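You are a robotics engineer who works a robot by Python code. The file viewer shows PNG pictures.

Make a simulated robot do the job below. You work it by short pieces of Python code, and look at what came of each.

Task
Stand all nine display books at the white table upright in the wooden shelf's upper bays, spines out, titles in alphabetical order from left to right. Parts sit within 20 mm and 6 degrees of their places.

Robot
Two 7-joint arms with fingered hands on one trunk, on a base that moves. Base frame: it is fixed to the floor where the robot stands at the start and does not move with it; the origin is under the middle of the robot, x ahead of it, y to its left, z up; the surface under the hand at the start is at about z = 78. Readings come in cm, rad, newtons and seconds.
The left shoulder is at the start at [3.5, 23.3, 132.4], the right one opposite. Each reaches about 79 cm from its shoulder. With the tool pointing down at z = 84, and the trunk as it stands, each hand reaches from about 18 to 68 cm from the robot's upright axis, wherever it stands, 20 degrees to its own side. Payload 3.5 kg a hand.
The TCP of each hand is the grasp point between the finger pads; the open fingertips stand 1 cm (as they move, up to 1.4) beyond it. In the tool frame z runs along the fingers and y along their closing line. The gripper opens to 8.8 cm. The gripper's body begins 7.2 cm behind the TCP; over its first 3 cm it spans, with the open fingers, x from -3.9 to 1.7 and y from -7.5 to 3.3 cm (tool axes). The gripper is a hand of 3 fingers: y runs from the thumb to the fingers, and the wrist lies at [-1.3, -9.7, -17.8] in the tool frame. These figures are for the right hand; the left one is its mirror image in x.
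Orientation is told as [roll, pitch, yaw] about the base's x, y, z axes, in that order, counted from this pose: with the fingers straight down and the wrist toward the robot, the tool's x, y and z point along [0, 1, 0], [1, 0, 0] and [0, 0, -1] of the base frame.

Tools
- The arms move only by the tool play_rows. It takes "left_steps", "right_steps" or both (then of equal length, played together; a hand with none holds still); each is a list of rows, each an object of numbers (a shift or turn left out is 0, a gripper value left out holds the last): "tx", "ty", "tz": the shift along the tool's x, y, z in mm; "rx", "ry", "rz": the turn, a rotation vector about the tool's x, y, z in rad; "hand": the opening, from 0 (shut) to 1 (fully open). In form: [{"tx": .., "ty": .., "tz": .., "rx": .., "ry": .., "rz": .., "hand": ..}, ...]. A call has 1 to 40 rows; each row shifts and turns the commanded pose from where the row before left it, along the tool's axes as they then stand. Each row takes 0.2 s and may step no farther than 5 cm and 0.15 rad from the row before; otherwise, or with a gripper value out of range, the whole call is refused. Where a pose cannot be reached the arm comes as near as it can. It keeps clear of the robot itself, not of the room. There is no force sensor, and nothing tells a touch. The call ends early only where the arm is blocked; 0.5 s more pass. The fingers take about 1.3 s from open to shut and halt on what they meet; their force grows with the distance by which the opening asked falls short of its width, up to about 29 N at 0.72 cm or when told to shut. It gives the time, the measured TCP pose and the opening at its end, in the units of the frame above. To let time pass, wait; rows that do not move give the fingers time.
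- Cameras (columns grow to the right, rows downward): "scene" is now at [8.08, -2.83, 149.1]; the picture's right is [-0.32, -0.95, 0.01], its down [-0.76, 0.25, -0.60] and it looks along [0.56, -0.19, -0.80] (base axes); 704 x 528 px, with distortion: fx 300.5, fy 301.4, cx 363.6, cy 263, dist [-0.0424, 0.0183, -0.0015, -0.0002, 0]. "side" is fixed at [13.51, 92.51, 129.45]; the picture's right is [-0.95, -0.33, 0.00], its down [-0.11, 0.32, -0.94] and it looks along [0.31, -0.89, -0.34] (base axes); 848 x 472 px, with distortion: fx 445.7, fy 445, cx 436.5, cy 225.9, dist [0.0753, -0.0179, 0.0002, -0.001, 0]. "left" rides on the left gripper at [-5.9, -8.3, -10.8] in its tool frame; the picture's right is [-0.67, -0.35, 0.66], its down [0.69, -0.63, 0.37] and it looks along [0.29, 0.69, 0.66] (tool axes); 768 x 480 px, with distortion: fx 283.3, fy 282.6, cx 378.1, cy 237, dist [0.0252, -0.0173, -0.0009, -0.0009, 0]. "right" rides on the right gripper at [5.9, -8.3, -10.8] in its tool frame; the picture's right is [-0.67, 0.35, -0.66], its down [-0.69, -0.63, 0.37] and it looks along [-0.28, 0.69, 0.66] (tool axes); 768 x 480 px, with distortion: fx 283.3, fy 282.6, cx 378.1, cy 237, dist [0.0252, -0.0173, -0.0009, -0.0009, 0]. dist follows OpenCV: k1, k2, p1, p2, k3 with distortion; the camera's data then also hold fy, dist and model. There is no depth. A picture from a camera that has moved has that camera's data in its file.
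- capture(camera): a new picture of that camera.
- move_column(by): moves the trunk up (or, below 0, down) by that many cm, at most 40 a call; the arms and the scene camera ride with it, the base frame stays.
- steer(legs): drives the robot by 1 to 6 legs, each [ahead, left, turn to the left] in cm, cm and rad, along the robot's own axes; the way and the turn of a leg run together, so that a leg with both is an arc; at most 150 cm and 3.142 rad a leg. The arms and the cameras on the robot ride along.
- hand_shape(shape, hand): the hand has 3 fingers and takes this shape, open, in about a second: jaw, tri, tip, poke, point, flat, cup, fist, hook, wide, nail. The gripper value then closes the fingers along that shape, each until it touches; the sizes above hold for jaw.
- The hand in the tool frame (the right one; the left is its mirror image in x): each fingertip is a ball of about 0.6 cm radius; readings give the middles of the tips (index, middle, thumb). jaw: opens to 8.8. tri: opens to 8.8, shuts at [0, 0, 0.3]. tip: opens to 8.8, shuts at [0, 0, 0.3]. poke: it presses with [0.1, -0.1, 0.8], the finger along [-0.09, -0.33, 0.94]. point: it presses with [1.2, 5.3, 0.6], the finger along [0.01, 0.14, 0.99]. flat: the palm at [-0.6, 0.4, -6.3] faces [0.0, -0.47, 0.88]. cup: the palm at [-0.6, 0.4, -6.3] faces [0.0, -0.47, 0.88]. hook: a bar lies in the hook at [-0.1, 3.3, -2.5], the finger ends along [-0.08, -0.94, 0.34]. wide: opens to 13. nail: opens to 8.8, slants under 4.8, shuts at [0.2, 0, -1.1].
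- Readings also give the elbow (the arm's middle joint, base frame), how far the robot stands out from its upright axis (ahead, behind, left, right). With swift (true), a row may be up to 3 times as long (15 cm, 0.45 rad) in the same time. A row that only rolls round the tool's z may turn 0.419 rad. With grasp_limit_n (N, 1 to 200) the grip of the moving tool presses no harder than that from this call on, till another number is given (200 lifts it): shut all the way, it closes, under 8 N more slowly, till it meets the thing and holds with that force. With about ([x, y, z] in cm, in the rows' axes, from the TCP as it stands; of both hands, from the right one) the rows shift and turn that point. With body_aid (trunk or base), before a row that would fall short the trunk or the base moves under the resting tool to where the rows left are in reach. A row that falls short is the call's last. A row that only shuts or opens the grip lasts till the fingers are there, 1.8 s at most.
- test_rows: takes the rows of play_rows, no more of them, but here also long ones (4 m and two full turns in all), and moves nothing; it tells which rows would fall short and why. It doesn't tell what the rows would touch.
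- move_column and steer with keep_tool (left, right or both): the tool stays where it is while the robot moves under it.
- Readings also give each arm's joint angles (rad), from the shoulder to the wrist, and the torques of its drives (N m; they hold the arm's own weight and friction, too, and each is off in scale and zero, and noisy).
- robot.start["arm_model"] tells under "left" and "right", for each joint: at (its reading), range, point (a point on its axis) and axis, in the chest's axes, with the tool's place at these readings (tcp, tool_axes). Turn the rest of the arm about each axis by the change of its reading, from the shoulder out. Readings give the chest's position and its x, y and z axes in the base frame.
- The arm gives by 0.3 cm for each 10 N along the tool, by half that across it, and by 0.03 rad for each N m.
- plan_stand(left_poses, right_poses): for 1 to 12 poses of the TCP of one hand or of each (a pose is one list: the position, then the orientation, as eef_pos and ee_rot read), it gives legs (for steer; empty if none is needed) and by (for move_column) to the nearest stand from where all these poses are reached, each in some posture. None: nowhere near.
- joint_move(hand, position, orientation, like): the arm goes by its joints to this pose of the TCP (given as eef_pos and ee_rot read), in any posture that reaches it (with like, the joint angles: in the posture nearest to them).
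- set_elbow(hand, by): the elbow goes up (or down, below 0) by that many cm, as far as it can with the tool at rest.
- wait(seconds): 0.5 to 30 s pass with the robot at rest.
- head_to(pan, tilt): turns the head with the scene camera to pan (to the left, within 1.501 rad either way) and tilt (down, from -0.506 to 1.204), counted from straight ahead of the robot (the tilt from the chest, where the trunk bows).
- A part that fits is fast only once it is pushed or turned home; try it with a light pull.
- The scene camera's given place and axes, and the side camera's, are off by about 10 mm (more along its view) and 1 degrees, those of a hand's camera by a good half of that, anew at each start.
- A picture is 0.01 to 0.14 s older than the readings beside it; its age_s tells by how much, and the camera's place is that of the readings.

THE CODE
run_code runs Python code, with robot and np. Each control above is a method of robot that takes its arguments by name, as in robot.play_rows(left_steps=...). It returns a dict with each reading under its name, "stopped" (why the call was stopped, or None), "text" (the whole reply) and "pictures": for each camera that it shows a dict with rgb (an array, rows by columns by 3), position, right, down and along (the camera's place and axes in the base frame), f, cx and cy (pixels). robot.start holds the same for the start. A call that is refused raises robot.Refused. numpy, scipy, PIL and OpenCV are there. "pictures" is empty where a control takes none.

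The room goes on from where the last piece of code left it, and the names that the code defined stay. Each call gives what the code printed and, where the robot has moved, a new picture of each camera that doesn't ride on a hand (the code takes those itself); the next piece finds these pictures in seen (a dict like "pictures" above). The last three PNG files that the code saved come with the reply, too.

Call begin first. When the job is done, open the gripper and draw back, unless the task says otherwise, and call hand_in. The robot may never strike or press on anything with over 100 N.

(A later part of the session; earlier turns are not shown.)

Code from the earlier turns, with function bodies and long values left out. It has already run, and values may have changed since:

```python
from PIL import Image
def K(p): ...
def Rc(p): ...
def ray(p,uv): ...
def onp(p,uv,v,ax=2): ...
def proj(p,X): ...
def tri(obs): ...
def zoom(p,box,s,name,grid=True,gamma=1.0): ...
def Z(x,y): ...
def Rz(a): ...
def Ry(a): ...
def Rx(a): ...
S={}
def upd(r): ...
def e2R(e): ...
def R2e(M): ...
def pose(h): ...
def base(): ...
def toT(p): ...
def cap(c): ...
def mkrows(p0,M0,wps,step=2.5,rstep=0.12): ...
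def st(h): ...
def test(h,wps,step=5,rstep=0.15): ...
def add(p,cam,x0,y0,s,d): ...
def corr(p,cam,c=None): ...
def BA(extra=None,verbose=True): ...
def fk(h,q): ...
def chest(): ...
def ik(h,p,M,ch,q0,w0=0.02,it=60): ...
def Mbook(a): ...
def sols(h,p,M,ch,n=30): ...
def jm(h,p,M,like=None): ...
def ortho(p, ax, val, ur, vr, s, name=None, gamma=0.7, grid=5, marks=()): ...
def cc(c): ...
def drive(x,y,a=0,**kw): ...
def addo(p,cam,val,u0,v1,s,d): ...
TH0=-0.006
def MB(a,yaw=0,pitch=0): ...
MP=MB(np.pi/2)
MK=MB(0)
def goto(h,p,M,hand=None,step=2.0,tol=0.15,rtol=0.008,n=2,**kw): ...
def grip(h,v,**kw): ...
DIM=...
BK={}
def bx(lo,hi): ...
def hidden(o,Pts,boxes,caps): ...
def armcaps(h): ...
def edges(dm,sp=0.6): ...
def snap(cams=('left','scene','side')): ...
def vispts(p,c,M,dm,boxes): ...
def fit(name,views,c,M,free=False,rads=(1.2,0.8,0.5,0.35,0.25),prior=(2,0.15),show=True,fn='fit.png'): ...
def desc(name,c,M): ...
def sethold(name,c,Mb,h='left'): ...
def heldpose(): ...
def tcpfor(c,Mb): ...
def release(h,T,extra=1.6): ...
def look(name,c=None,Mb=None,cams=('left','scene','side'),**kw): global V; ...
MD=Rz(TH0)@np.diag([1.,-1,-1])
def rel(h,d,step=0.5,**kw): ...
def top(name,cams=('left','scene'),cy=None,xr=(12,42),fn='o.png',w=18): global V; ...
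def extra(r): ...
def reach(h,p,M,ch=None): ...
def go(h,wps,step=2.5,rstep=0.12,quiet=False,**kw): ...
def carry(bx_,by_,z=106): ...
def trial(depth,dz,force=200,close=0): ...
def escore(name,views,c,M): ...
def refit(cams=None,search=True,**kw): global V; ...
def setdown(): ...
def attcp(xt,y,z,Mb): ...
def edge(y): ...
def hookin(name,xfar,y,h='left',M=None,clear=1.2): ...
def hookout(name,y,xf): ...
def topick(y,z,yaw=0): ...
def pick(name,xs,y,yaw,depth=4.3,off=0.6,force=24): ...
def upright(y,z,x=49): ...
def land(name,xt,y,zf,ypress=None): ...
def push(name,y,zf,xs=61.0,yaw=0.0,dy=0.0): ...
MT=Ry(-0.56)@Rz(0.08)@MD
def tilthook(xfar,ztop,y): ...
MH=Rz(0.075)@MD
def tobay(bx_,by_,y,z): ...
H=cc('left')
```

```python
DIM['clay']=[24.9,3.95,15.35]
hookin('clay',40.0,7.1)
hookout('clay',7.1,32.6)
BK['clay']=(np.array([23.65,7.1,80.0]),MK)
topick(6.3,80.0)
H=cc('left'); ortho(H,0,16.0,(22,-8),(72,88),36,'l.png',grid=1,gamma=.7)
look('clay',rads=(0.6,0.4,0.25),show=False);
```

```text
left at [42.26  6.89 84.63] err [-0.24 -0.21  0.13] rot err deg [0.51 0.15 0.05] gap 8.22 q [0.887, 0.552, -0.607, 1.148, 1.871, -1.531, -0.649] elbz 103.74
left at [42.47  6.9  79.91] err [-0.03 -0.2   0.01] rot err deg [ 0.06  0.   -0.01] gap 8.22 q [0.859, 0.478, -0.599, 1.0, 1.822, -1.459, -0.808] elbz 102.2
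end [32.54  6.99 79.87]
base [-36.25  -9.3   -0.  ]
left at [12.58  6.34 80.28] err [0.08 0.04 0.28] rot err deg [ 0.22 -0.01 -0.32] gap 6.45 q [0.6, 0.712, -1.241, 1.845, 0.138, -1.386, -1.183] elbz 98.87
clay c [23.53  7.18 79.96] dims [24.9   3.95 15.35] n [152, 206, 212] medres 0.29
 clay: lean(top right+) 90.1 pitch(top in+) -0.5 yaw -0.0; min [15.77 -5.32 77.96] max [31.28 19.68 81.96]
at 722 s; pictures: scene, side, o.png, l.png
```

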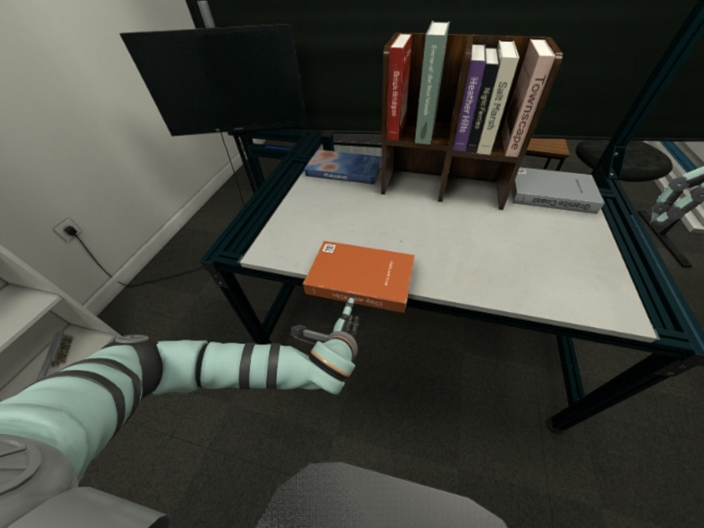

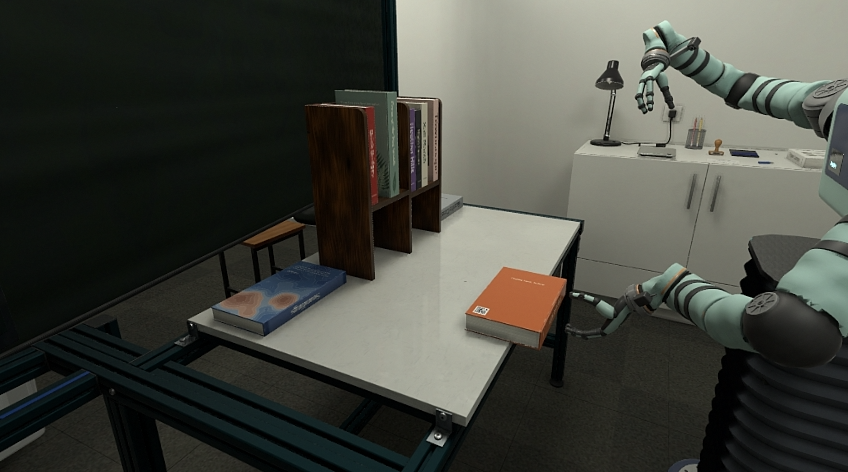

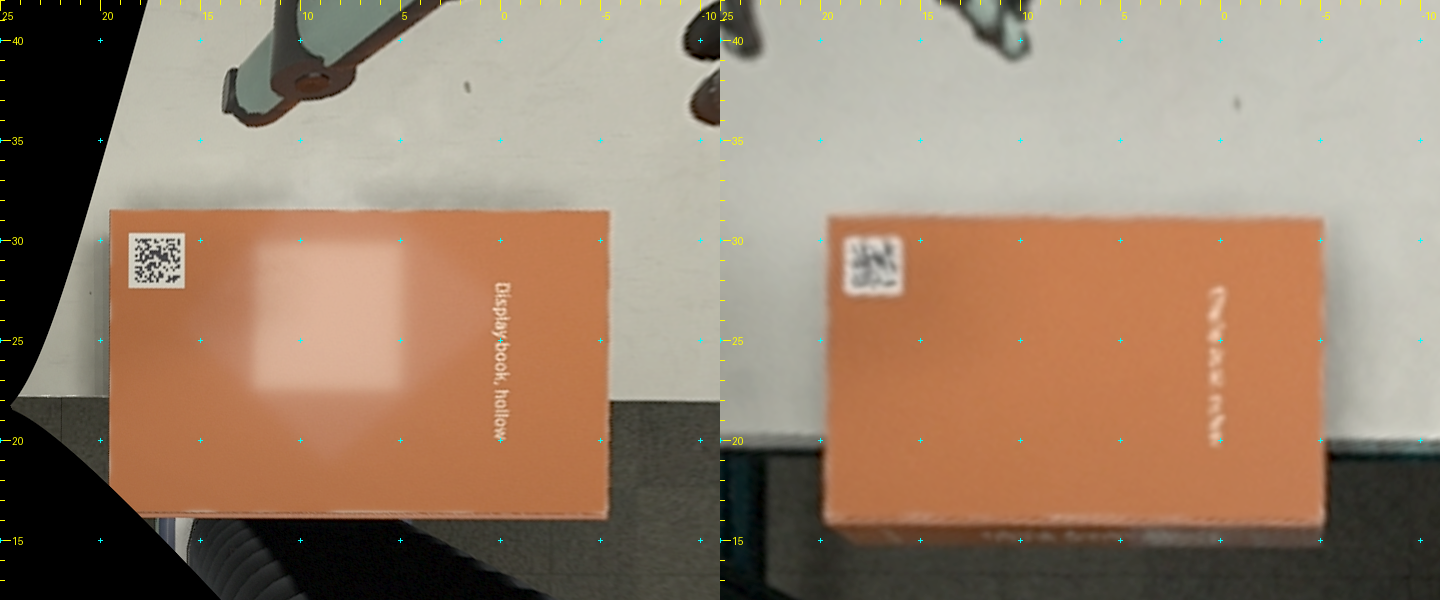

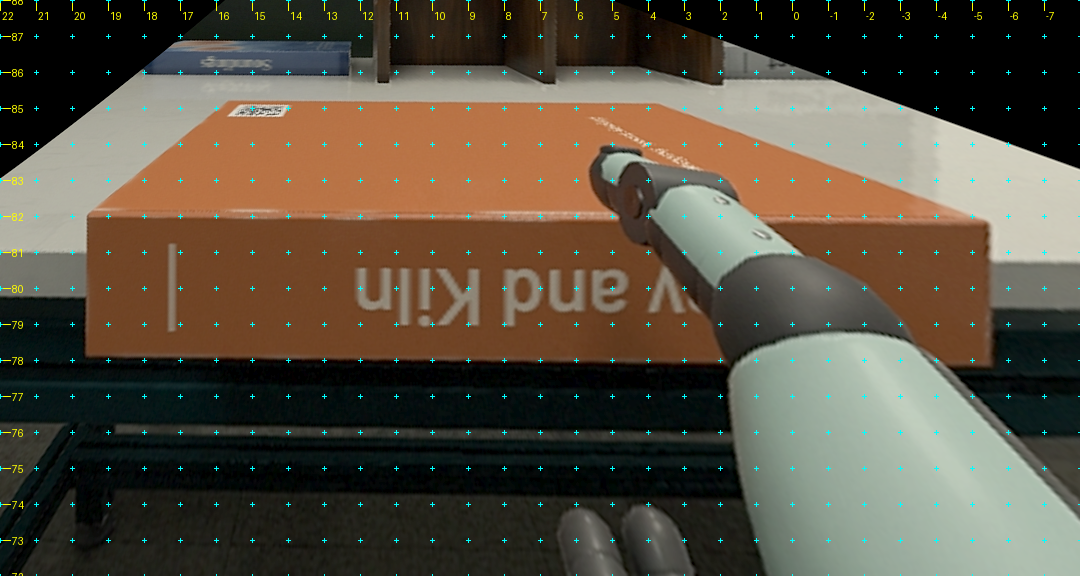

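```python
pick('clay',15.92,7.12,-0.004,off=1.0,force=26)
tobay(-7,-11,2.35,111.7)
```

```text
left at [13.53  6.28 80.05] err [-0.18  0.16  0.03] rot err deg [0.19 0.11 0.25] gap 6.45 q [0.62, 0.691, -1.234, 1.803, 0.152, -1.374, -1.19] elbz 98.78
left at [20.09  6.06 80.1 ] err [-0.12 -0.04  0.08] rot err deg [-0.16 -0.02 -0.2 ] gap 6.45 q [0.747, 0.646, -1.23, 1.592, 0.197, -1.196, -1.262] elbz 100.34
gap 3.48 [[-0.75, 2.36, 0.27], [0.79, 2.36, 0.24], [0.02, -2.22, 0.22]] None [20.09  6.08 80.1 ]
 in hand t [-1.04  0.07  3.49] rot [-0.   -0.31  0.1 ]
clay c [23.45  7.13 82.42] dims [24.9   3.95 15.35] n [135, 172, 187] medres 0.29
 scores [np.float64(32.9)]
 clay: lean(top right+) 89.1 pitch(top in+) -0.5 yaw -0.5; min [15.63 -5.43 80.2 ] max [31.26 19.69 84.64]
 in hand t [-1.19  0.07  3.38] rot [-0.41  0.17 -0.72]
[[-0.75, 2.36, 0.27], [0.83, 2.44, 0.33], [0.01, -2.17, 0.17]]
base [-20.92 -10.07   0.  ]
base [ -6.42 -11.03   0.01]
left p [ 44.54   5.96 105.78] x [-0. -1.  0.] y [-0. -0. -1.] z [ 1. -0. -0.] gap 2.9 q [0.986, 0.958, -0.906, 2.307, 1.04, -1.918, -1.18] elb [ 19.75  32.44 111.01]
left p [ 45.39   1.07 111.65] x [ 0.   -1.   -0.01] y [ 0.01  0.01 -1.  ] z [1.   0.   0.01] gap 2.94 q [0.719, -0.03, -0.237, 2.19, 0.698, -2.445, -1.904] elb [16.53  8.75 96.13]
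left p [ 44.92   2.37 112.75] x [-0.08 -0.02  1.  ] y [ 0.   -1.   -0.01] z [1.   0.   0.08] gap 2.95 q [0.37, 0.227, -0.04, 2.271, 0.984, -1.035, -1.538] elb [ 8.59 18.62 91.76]
clay c [ 48.15   2.43 111.38] dims [24.9   3.95 15.35] n [138, 190, 193] medres 0.3
 scores [np.float64(30.7), np.float64(30.7), np.float64(24.2)]
 clay: lean(top right+) -0.4 pitch(top in+) 5.3 yaw -0.1; min [39.35  0.32 98.26] max [ 56.96   4.55 124.5 ]
 in hand t [-1.63 -0.03  3.11] rot [-0.66 -9.94 -1.27]
[[-0.65, 2.23, 0.32], [0.7, 2.21, 0.3], [-0.15, -2.29, 0.17]]
at 749 s; pictures: scene, side, fit.png
```

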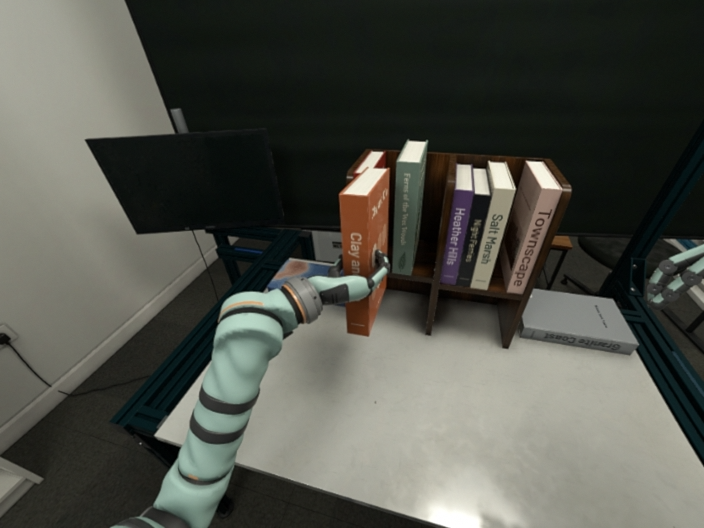

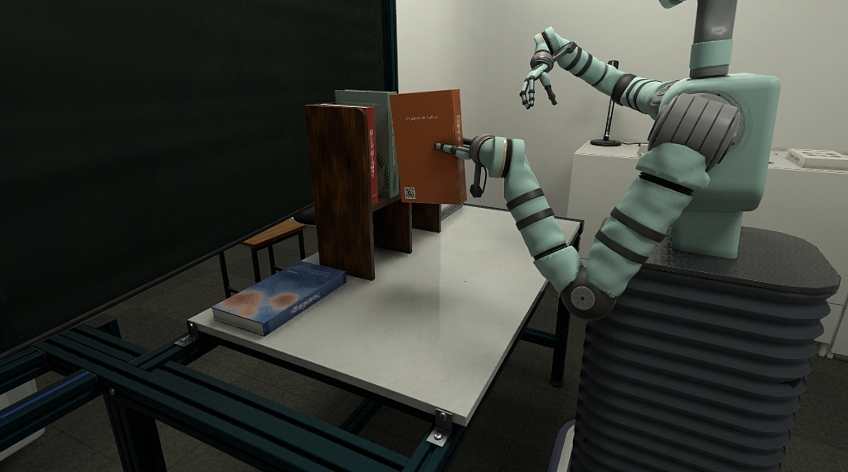

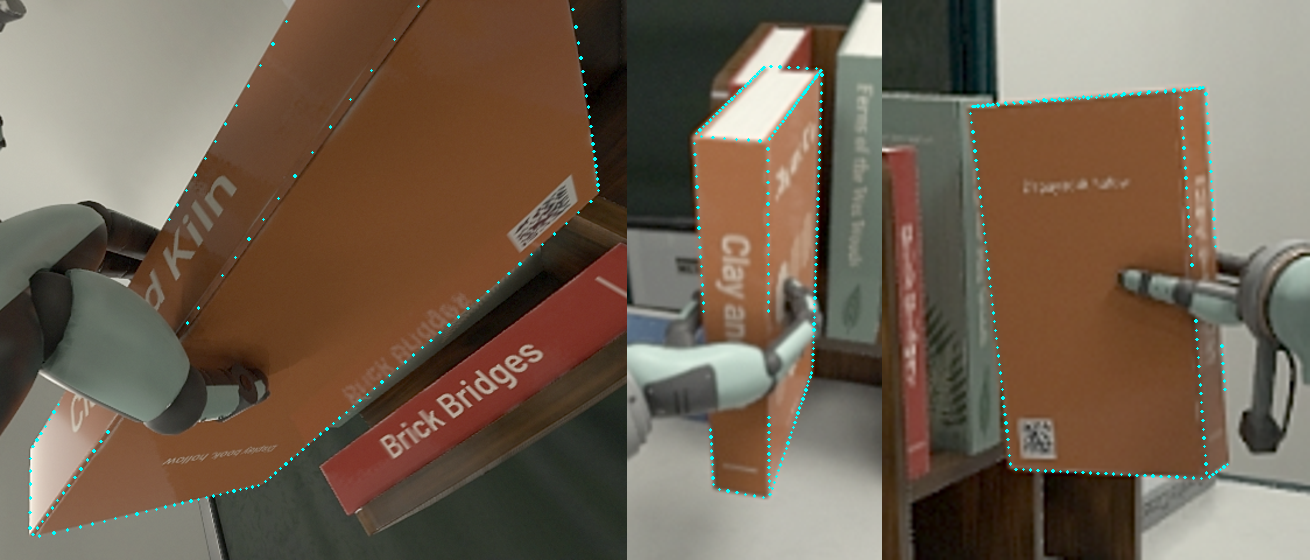

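```python
def faredge(c,Mb,name):
    Hh,T,D=DIM[name]; return c+Mb@np.array([Hh/2,0,D/2]),c+Mb@np.array([-Hh/2,0,D/2])
Mq=Ry(np.radians(2.5))@MP
def align(name,x,y,z,n=3,tol=0.25,Mq=Mq):
    for i in range(n):
        p,M=tcpfor([x,y,z],Mq); go('left',[(p,M)],step=0.6,rstep=0.02,quiet=True)
        c,Mb,_=refit(search=(i==0)); a,b=faredge(c,Mb,name); print('   far top',a,'far bottom',b)
        if abs(a[1]-y)<tol and abs(b[1]-y)<tol+0.15: return True
    return False
if align('clay',50.8,2.3,111.5):
    go('left',[tcpfor([54.8,2.33,111.3],Mq)],step=0.4,rstep=0.02,quiet=True)
    c,Mb,_=refit(); print(faredge(c,Mb,'clay'))
```

```text
clay c [ 50.86   2.43 111.43] dims [24.9   3.95 15.35] n [138, 182, 192] medres 0.33
 scores [np.float64(30.9), np.float64(30.9), np.float64(30.9)]
 clay: lean(top right+) 1.2 pitch(top in+) 3.0 yaw 0.2; min [42.55  0.18 98.56] max [ 59.18   4.69 124.3 ]
 in hand t [-1.69 -0.02  3.35] rot [ -0.25 -10.07  -0.22]
   far top [ 59.17   2.15 123.47] far bottom [57.88  2.69 98.6 ]
clay c [ 54.82   2.29 111.29] dims [24.9   3.95 15.35] n [132, 184, 149] medres 0.31
 scores [np.float64(30.3), np.float64(30.3), np.float64(30.2)]
 clay: lean(top right+) -0.4 pitch(top in+) 3.0 yaw 0.0; min [46.49  0.19 98.44] max [ 63.15   4.39 124.14]
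 in hand t [-1.53 -0.1   3.08] rot [ -0.41 -10.6   -0.23]
(array([ 63.14,   2.32, 123.32]), array([61.83,  2.17, 98.45]))
at 754 s; pictures: scene, side, fit.png
```

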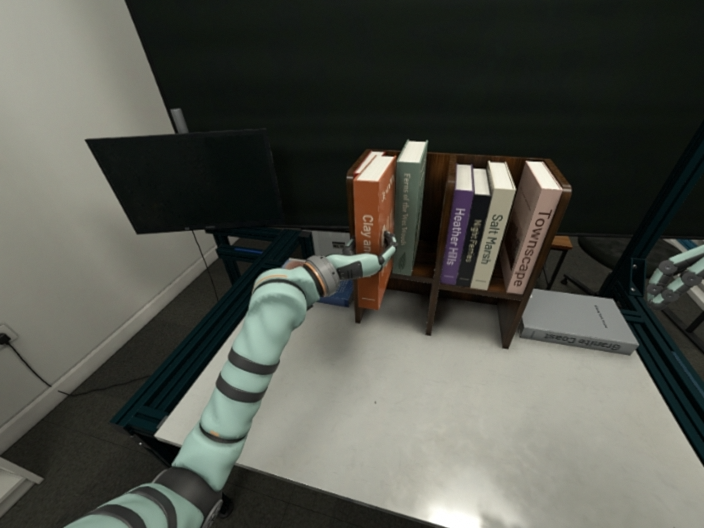

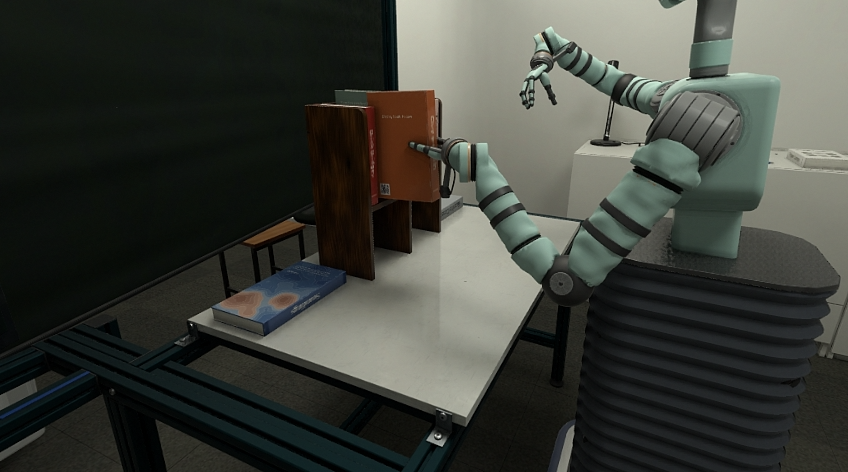

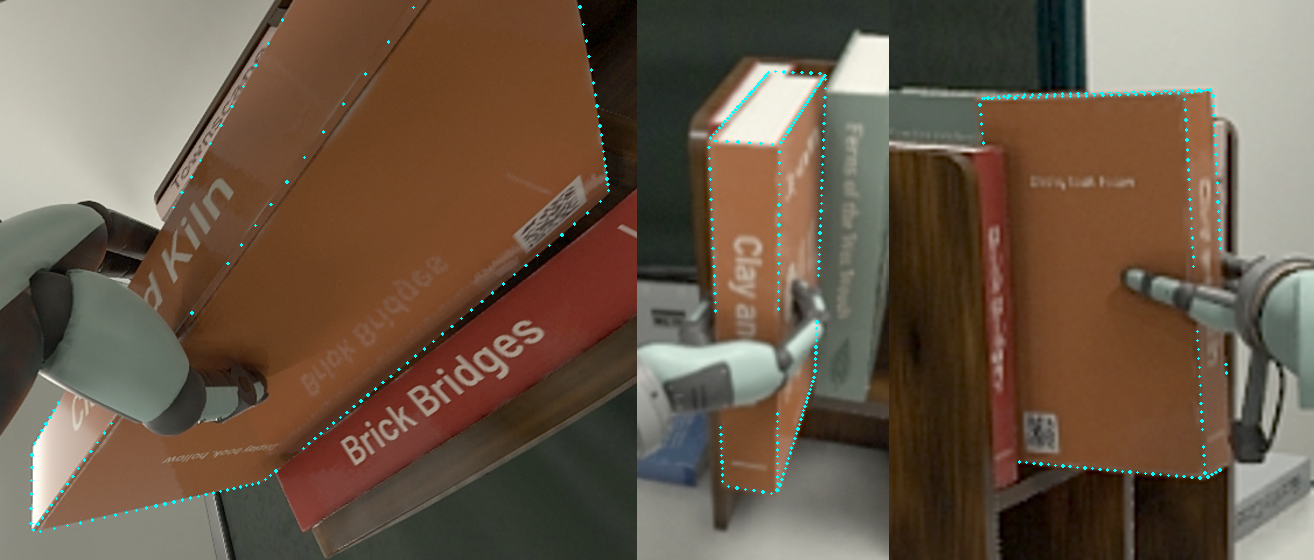

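```python
go('left',[attcp(59.25,2.5,110.8,Ry(0.01)@MP)],step=0.5,rstep=0.02,quiet=True)
c,Mb,_=refit(show=False,search=False)
ok=land('clay',59.3,2.75,97.32,ypress=2.85)
```

```text
clay c [ 62.55   2.4  111.05] dims [24.9   3.95 15.35] n [68, 144, 126] medres 0.52
 scores [np.float64(26.7)]
 clay: lean(top right+) 0.7 pitch(top in+) 0.8 yaw -0.5; min [54.67  0.15 98.47] max [ 70.43   4.64 123.64]
 in hand t [-1.27  0.19  3.18] rot [ -1.36 -11.03   0.48]
left at [ 59.22   2.84 110.54] err [-0.08 -0.05  0.13] rot err deg [-0.71 -0.29  0.06] gap 2.8 q [0.641, 0.311, -0.106, 1.613, 1.297, -0.515, -2.183] elbz 96.22
clay c [ 62.55   2.91 109.74] dims [24.9   3.95 15.35] n [70, 146, 127] medres 0.28
 scores [np.float64(27.6)]
 clay: lean(top right+) 0.4 pitch(top in+) -0.8 yaw 0.0; min [54.7   0.82 97.18] max [ 70.4    5.01 122.31]
 in hand t [-1.43 -0.03  3.11] rot [ -1.51 -10.54   1.54]
gap 5.82 [[-0.68, 3.49, 0.44], [0.79, 3.44, 0.23], [0.08, -3.6, 0.31]]
clay c [ 62.71   2.87 109.71] dims [24.9   3.95 15.35] n [78, 142, 148] medres 0.32
 clay: lean(top right+) 0.5 pitch(top in+) -0.3 yaw -0.2; min [54.96  0.71 97.21] max [ 70.46   5.03 122.21]
at 763 s; pictures: scene, side, fit0.png, fit.png
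```

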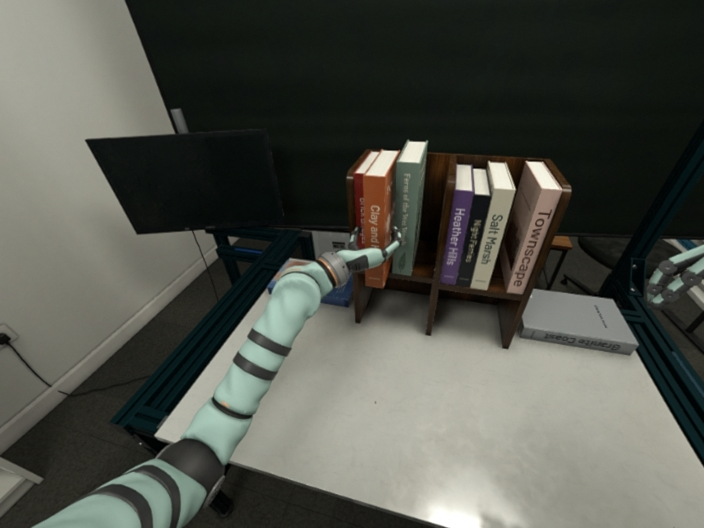

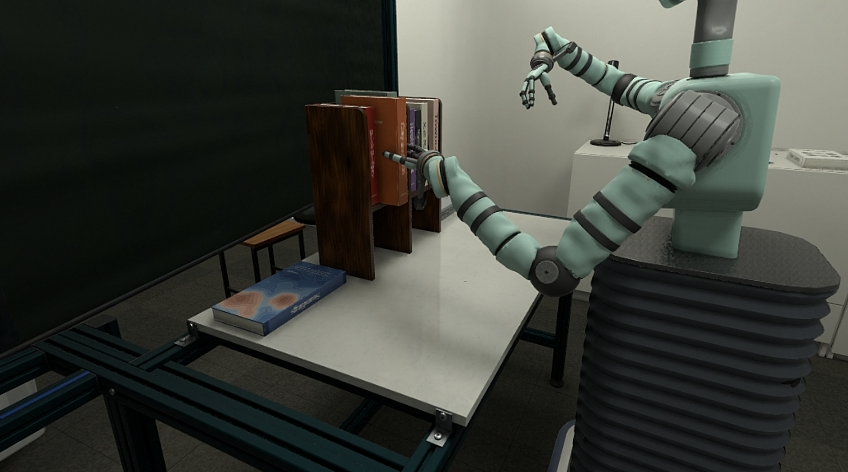

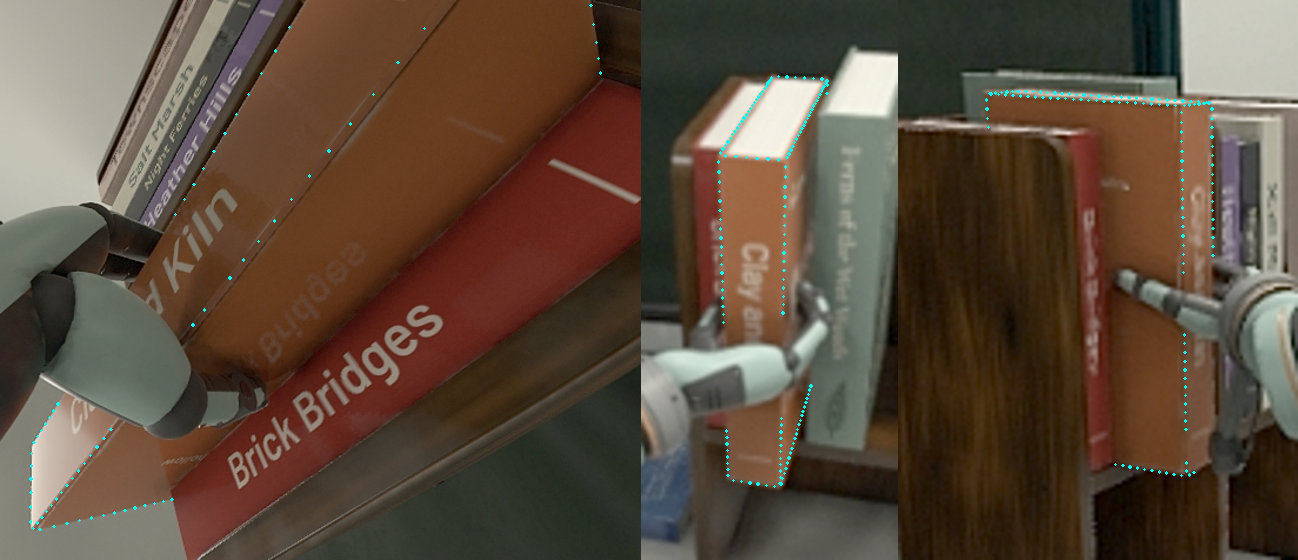

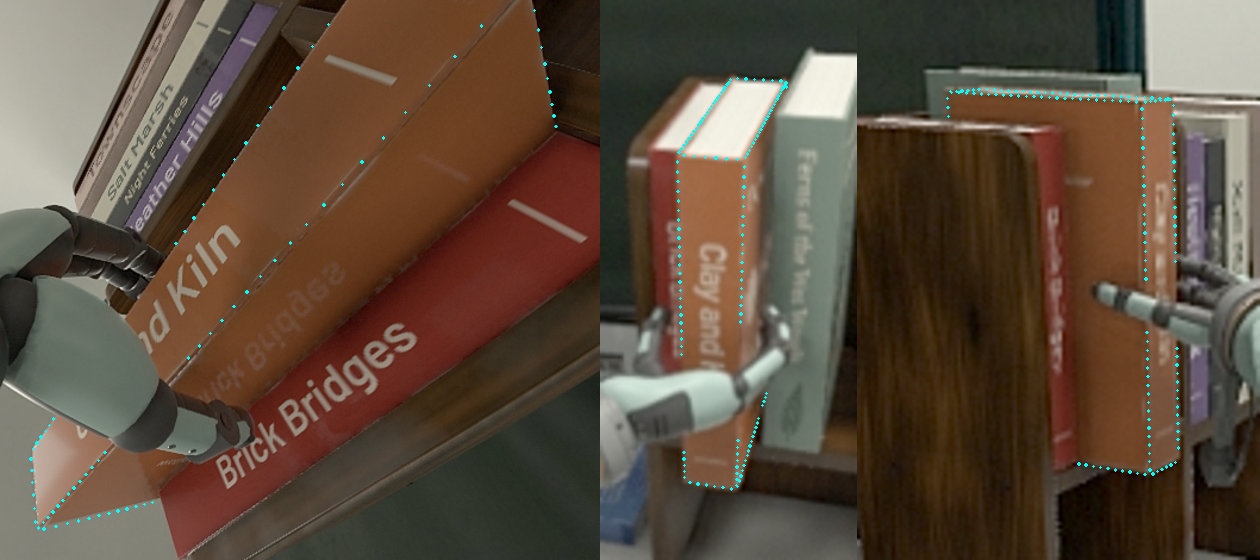

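```python
push('clay',2.9,97.32,xs=60.75,yaw=0.02,dy=0.05)
look('fern',rads=(0.5,0.3,0.2),show=False);
```

```text
gap 0.87 [[-0.72, 0.99, 0.29], [0.63, 1.01, 0.25], [-0.03, -1.09, 0.29]] None [ 52.05   2.96 101.78]
left at [ 53.05   2.92 101.54] err [ 0.01  0.02 -0.08] rot err deg [-0.29  0.21 -0.07] gap 0.87 q [0.398, 0.241, -0.091, 1.82, 1.119, -0.723, -1.897] elbz 92.2
[ 59.42   3.12 101.56] [11.59, 2.53, 2.76, 5.22, -0.08, 0.54, 0.11]
clay c [ 68.03   2.74 109.87] dims [24.9   3.95 15.35] n [85, 159, 155] medres 0.26
 clay: lean(top right+) 0.3 pitch(top in+) -0.4 yaw -0.6; min [60.23  0.57 97.35] max [ 75.84   4.91 122.39]
fern c [ 68.18  -2.37 110.33] dims [25.8  4.3 15.3] n [71, 199, 159] medres 0.3
 fern: lean(top right+) 0.2 pitch(top in+) -0.1 yaw -0.6; min [60.47 -4.68 97.41] max [ 75.89  -0.06 123.25]
at 773 s; pictures: scene, side, fit.png
```

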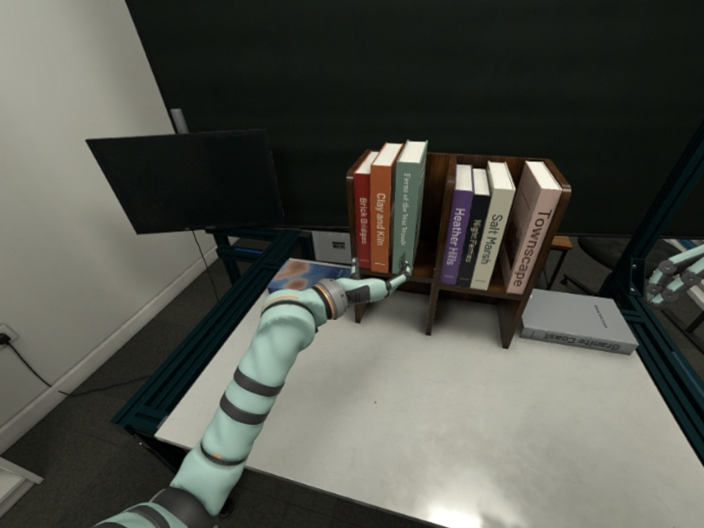

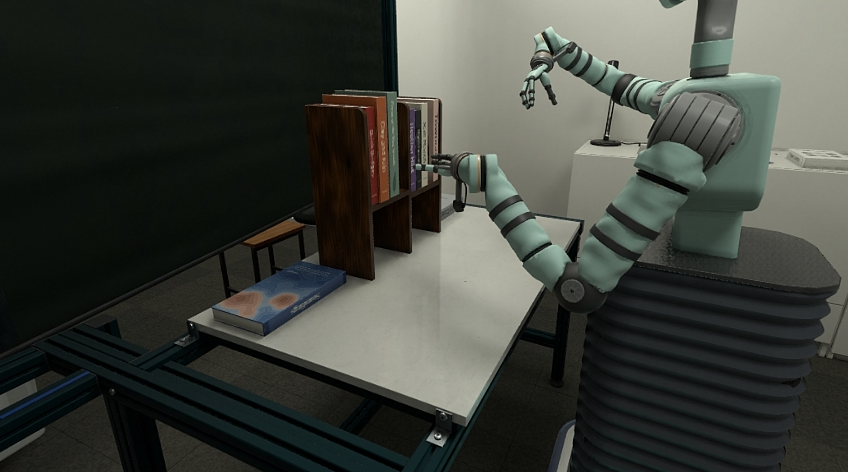

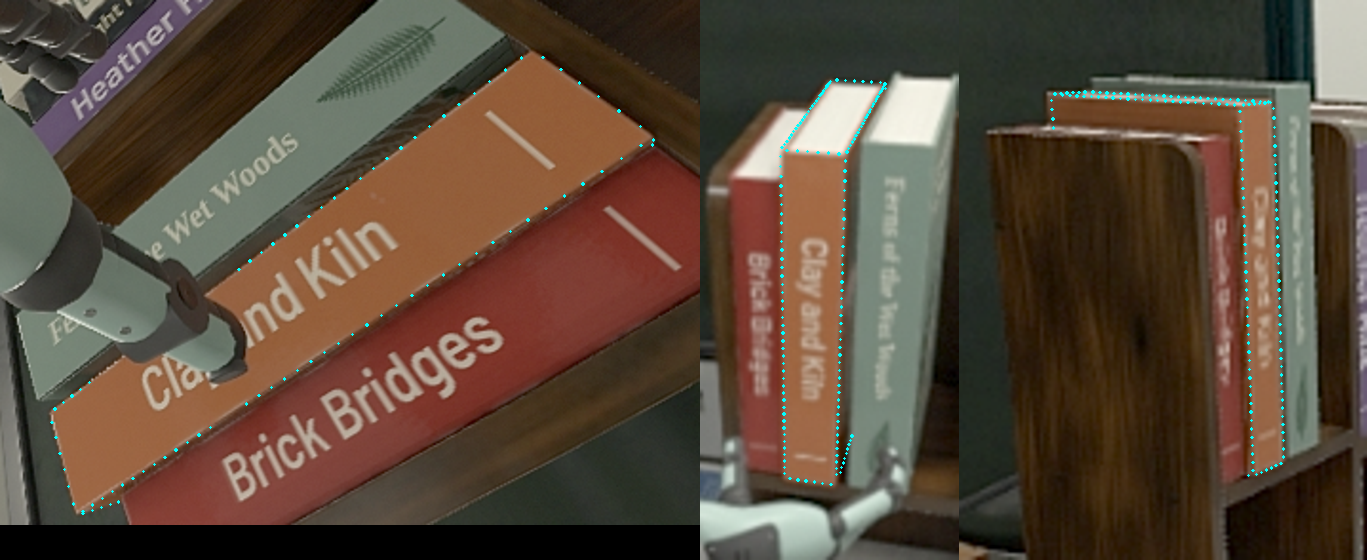

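```python
go('left',[([52,-5.3,102],MP)],step=2,quiet=True)
upd(robot.hand_shape(shape='poke',hand='left')); print(S['left_fingertips'])
goto('left',[58,-5.3,100.0],MP)
goto('left',[62.0,-5.3,100.0],MP,step=0.5,n=1)
go('left',[([62.0,-3.9,100.0],MP)],step=0.2); print(S['left_fingertips'],S['left_joint torques'])
go('left',[([62.0,-4.7,100.0],MP),([55,-4.7,100.3],MP)],step=0.6,quiet=True)
go('left',[([50,-5,108],MP)],step=2,quiet=True)
look('fern',BK['fern'][0]+[0,0.5,0],rads=(0.8,0.6,0.4,0.25));
look('clay',rads=(0.5,0.3,0.2),show=False);
```

```text
[[-0.07, 0.57, 0.4], [0.74, -0.14, -3.45], [-0.88, 0.23, -3.19]]
left at [58.12 -5.3  99.98] err [ 0.12 -0.   -0.02] rot err deg [-0.06 -0.24 -0.01] gap 0.02 q [0.625, 0.286, -0.391, 1.511, 0.89, -0.347, -1.791] elbz 95.75
left at [ 61.9   -5.31 100.16] err [-0.1  -0.01  0.16] rot err deg [ 0.11 -0.3  -0.47] gap 0.02 q [0.791, 0.38, -0.545, 1.314, 1.035, -0.178, -1.841] elbz 99.64
left p [62.03 -3.82 99.92] x [ 0. -0.  1.] y [-0.01 -1.   -0.  ] z [ 1.   -0.01 -0.  ] gap 0.02 q [0.777, 0.4, -0.527, 1.321, 1.119, -0.188, -1.913] elb [19.03 20.31 99.18]
[[-0.18, 0.32, 0.28], [0.8, -0.4, -3.97], [-0.49, -0.19, -3.38]] [12.96, 2.72, 3.72, 4.88, 0.07, 0.57, 0.03]
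fern c [ 68.07  -1.96 110.34] dims [25.8  4.3 15.3] n [95, 202, 139] medres 0.31
 fern: lean(top right+) 0.4 pitch(top in+) -0.0 yaw -3.7; min [60.27 -4.74 97.42] max [ 75.86   0.82 123.26]
clay c [ 68.15   2.78 109.82] dims [24.9   3.95 15.35] n [52, 136, 155] medres 0.33
 clay: lean(top right+) 0.3 pitch(top in+) -0.2 yaw 0.3; min [60.43  0.74 97.33] max [ 75.87   4.82 122.31]
at 788 s; pictures: scene, side, fit.png
```

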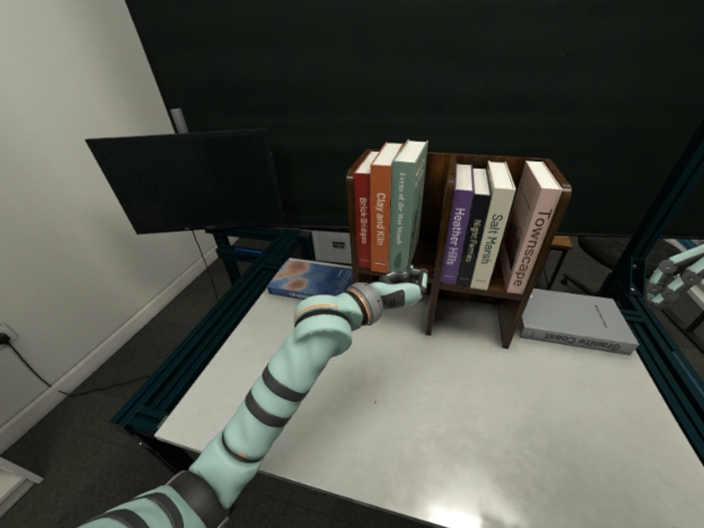

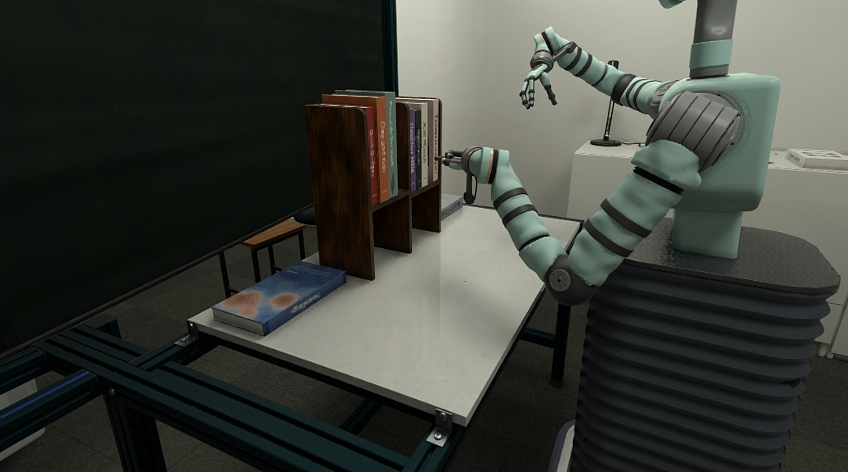

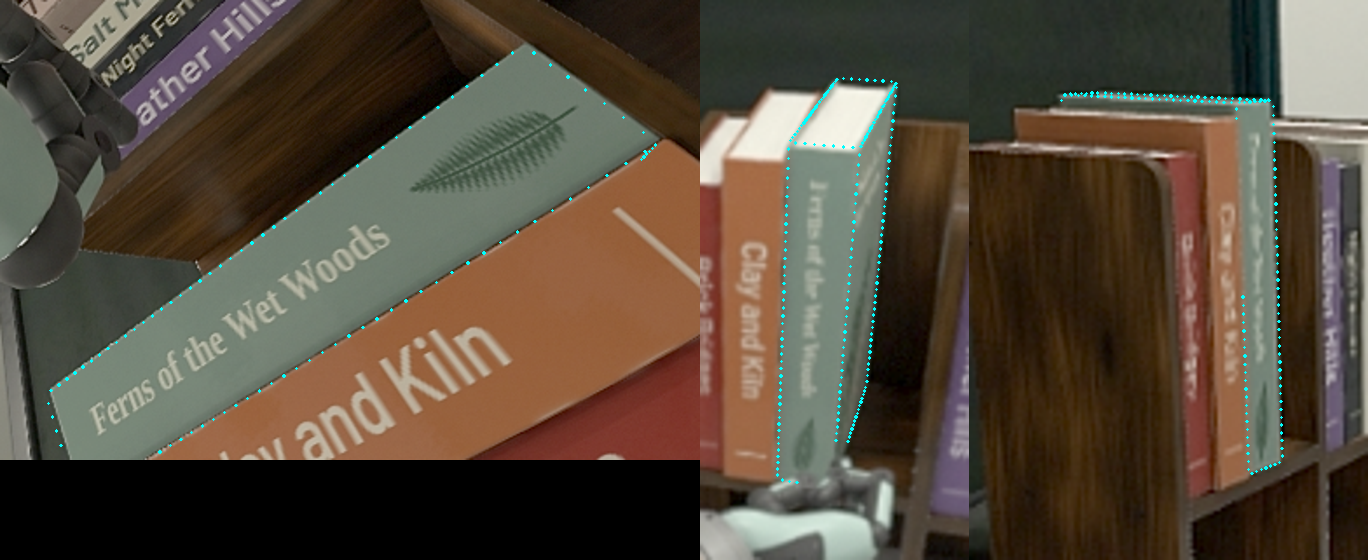

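```python
print(MD,MH,MT,MP,MK,Mq,TH0)
st('left');st('right');print(base(),chest())
Image.fromarray(cc('scene')['rgb']).save('a.png');Image.fromarray(cc('side')['rgb']).save('b.png')
```

```text
[[ 1.   -0.01  0.  ]
 [-0.01 -1.    0.  ]
 [ 0.    0.   -1.  ]] [[ 1.    0.07  0.  ]
 [ 0.07 -1.    0.  ]
 [ 0.    0.   -1.  ]] [[ 0.84  0.06  0.53]
 [ 0.07 -1.    0.  ]
 [ 0.53  0.04 -0.85]] [[-0.   -0.01  1.  ]
 [-0.   -1.   -0.01]
 [ 1.   -0.    0.  ]] [[-0.01  0.    1.  ]
 [-1.    0.   -0.01]
 [ 0.   -1.    0.  ]] [[ 0.04 -0.01  1.  ]
 [-0.   -1.   -0.01]
 [ 1.    0.   -0.04]] -0.006
left p [ 49.65  -4.87 107.89] x [ 0. -0.  1.] y [-0.01 -1.   -0.  ] z [ 1.   -0.01 -0.  ] gap 0.02 q [0.487, 0.222, -0.278, 2.007, 0.698, -0.815, -1.405] elb [11.73 17.59 93.08]
right p [ 32.16 -35.08 119.48] x [-0.75  0.47  0.46] y [ 0.52  0.85 -0.02] z [-0.4   0.22 -0.89] gap 8.03 q [1.068, 1.412, -0.438, 1.789, 2.864, -1.824, 0.497] elb [ 13.04 -61.17 121.99]
[ -6.44 -11.04   0.01] (array([ -6.86, -11.14, 119.52]), array([[ 1.  , -0.  ,  0.09],
       [ 0.  ,  1.  , -0.  ],
       [-0.09,  0.  ,  1.  ]]))
at 788 s; pictures: a.png, b.png
```

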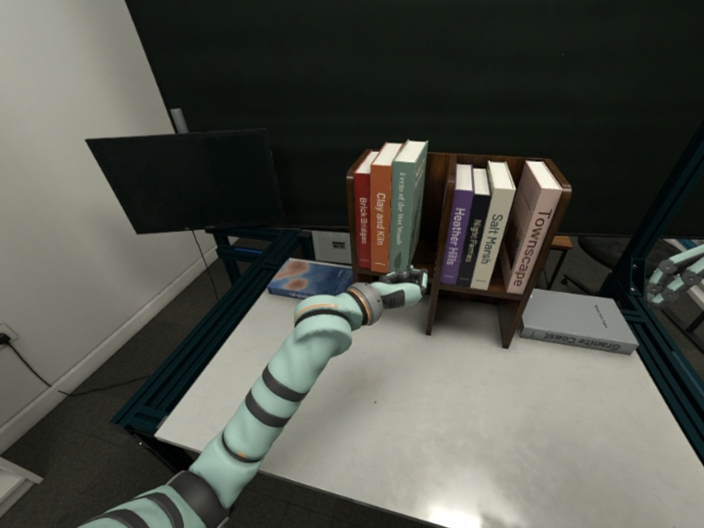

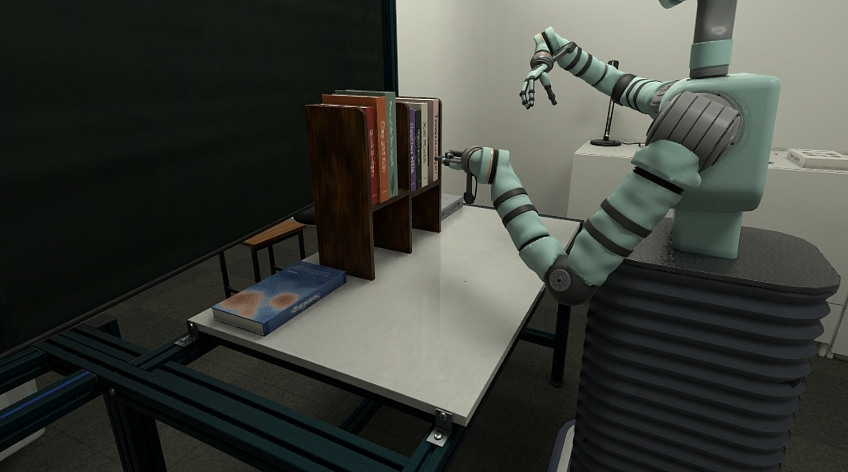

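```python
go('left',[([42,2,108],MP)],step=2,quiet=True)
upd(robot.hand_shape(shape='hook',hand='left')); print(S['left_fingertips'],S['left_finger_gap'])
ims=[cc('side')['rgb'][90:250,400:640]]
for v in (0.7,0.4):
    grip('left',v); ims.append(cc('side')['rgb'][90:250,400:640])
grip('left',1)
zoom(np.hstack(ims),(0,0,720,160),2.4,'a.png',grid=False,gamma=.7)
zoom(cc('scene'),(200,220,460,400),4,'b.png',gamma=.7)
print({k:v for k,v in S.items() if 'stand' in k or 'out' in k})
```

```text
[[-0.67, 2.98, -1.14], [0.95, 3.47, -0.57], [-4.09, 4.19, -3.61]] 3.99
gap 2.81 [[-0.61, 1.5, -2.2], [0.86, 1.67, -1.65], [-3.95, 4.01, -3.49]] None [ 42.39   1.97 107.9 ]
gap 1.6 [[-0.54, 0.79, -3.11], [0.83, 0.86, -2.69], [-4.31, 4.11, -3.39]] None [ 42.39   1.97 107.9 ]
gap 3.99 [[-0.68, 2.71, -1.37], [0.75, 3.09, -0.75], [-4.1, 4.03, -3.54]] None [ 42.39   1.96 107.9 ]
{'stands out': [49.3, 25.4, 41.7, 57.5], "left joints allow a turn about the tool's z of": [3.665, -2.269], "right joints allow a turn about the tool's z of": [1.92, 0.0], 'left hand out of reach, approached as far as the arm can': 'row 1'}
at 795 s; pictures: scene, side, a.png, b.png
```

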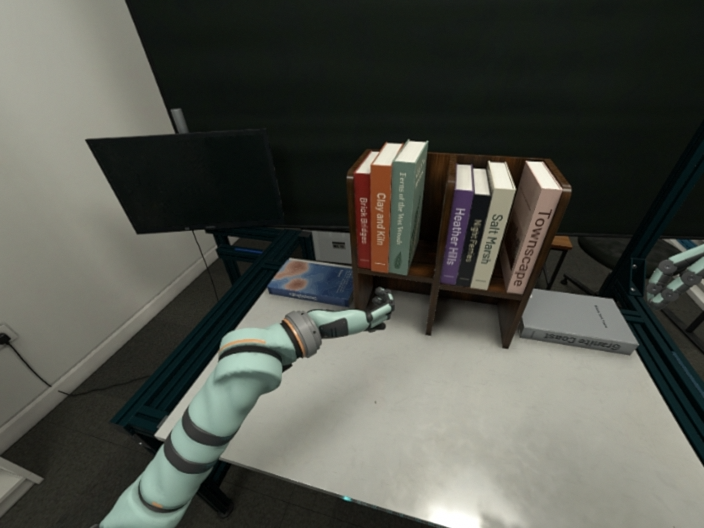

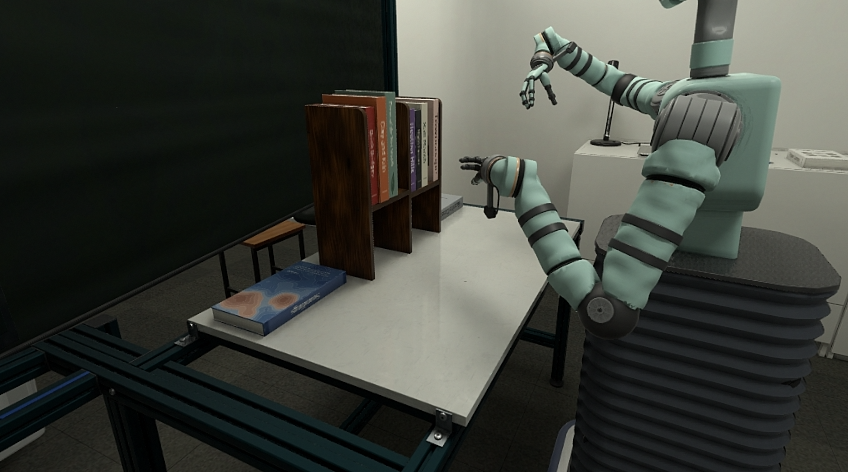

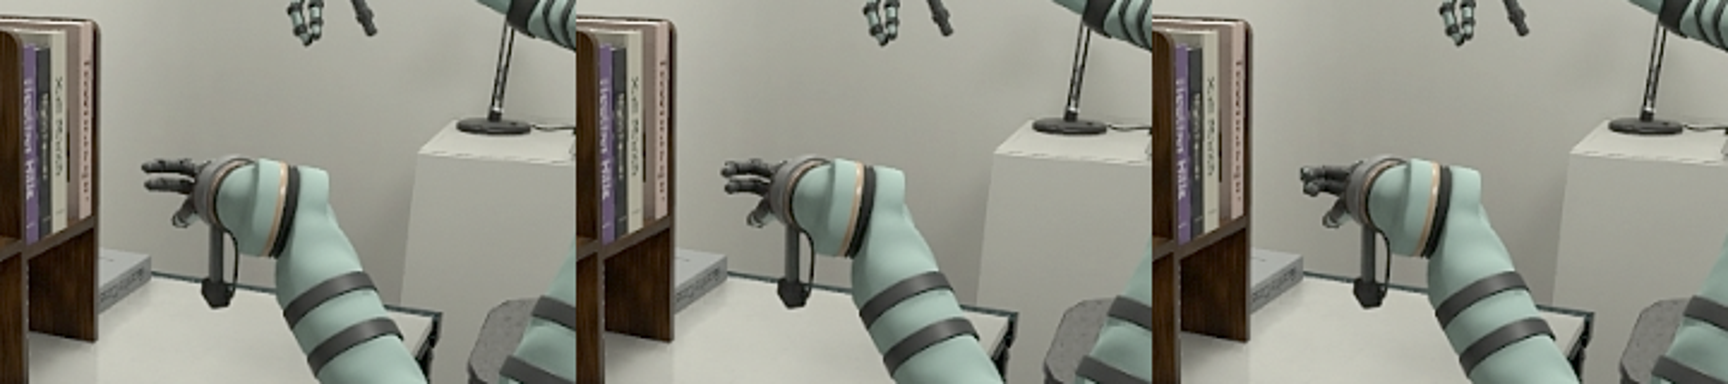

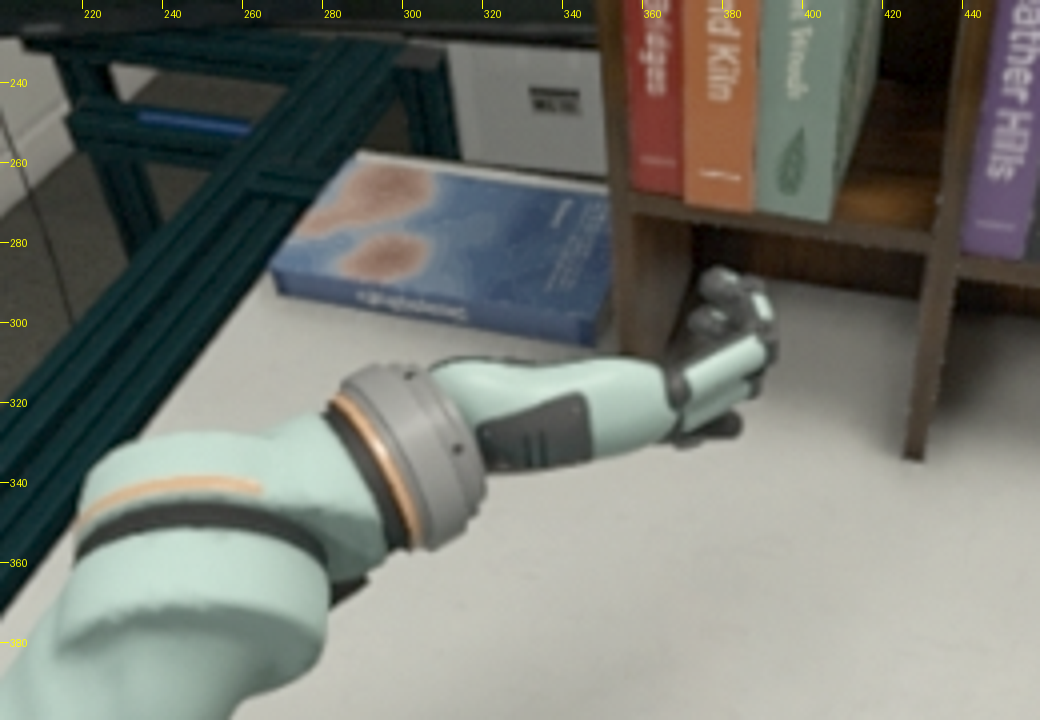

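```python
def MHK(th,yaw=0):
    t=np.radians(th); z=np.array([np.cos(t),0,-np.sin(t)]); y=np.array([np.sin(t),0,np.cos(t)]); return Rz(yaw)@np.stack([np.cross(y,z),y,z],1)
drive(-17,3)
M=MHK(70)
print(reach('left',[55,26,103],M))
test('left',[([42,22,106],Ry(0.6)@MB(np.pi/4)),([55,26,103],M)])
st('left')
```

```text
base [-16.99   2.7   -0.  ]
(array([ 1.16, -0.11,  0.72,  1.2 ,  0.08, -1.27,  0.03]), np.float64(1.5785047545111662e-05), array([ 14.01,  20.36, 105.81]))
23 every row is in reach
left fingertips at the last pose, as now bent (base frame): [[60.0, 17.3, 105.1], [60.8, 18.8, 104.7], [60.2, 13.9, 107.5]]
left p [ 31.94  16.09 107.92] x [-0.    0.01  1.  ] y [-0.01 -1.    0.01] z [ 1.   -0.01  0.  ] gap 4.0 q [0.25, 0.412, -0.195, 2.306, 0.833, -0.831, -1.37] elb [-4.85 38.15 92.1 ]
at 796 s; pictures: scene, side
```

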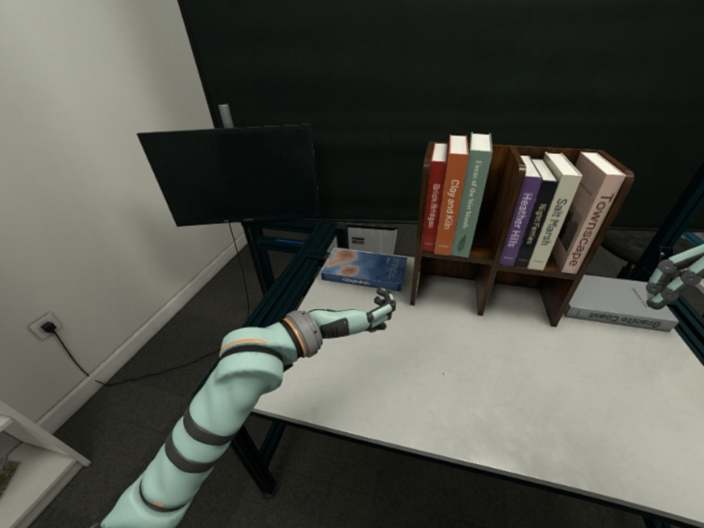

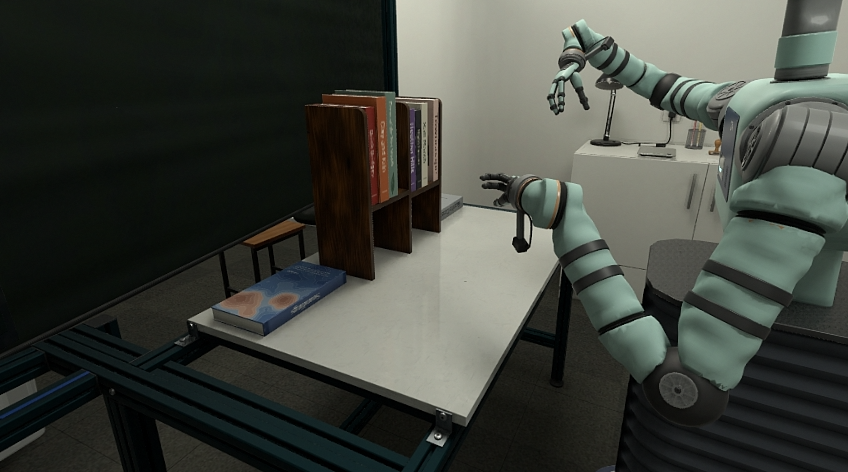

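```python
go('left',[([42,22,106],Ry(0.6)@MB(np.pi/4)),([55,26,103],M)],quiet=True); st('left')
upd(robot.set_elbow(hand='left',by=8)); st('left')
print(chest())
```

```text
left p [ 55.11  25.43 102.89] x [-0.  1. -0.] y [0.94 0.   0.34] z [ 0.34  0.   -0.94] gap 4.0 q [1.004, 0.417, -0.154, 1.227, 0.623, -1.302, 0.686] elb [ 13.75  33.79 105.45]
left p [ 55.12  25.47 102.88] x [-0.  1.  0.] y [0.94 0.   0.34] z [ 0.34  0.   -0.94] gap 4.0 q [1.21, 0.796, -0.862, 1.244, 0.909, -1.066, 1.091] elb [ 14.77  40.46 114.04]
(array([-17.04,   3.  , 119.54]), array([[ 1.  ,  0.01,  0.09],
       [-0.01,  1.  , -0.  ],
       [-0.09,  0.  ,  1.  ]]))
at 803 s; pictures: scene, side
```

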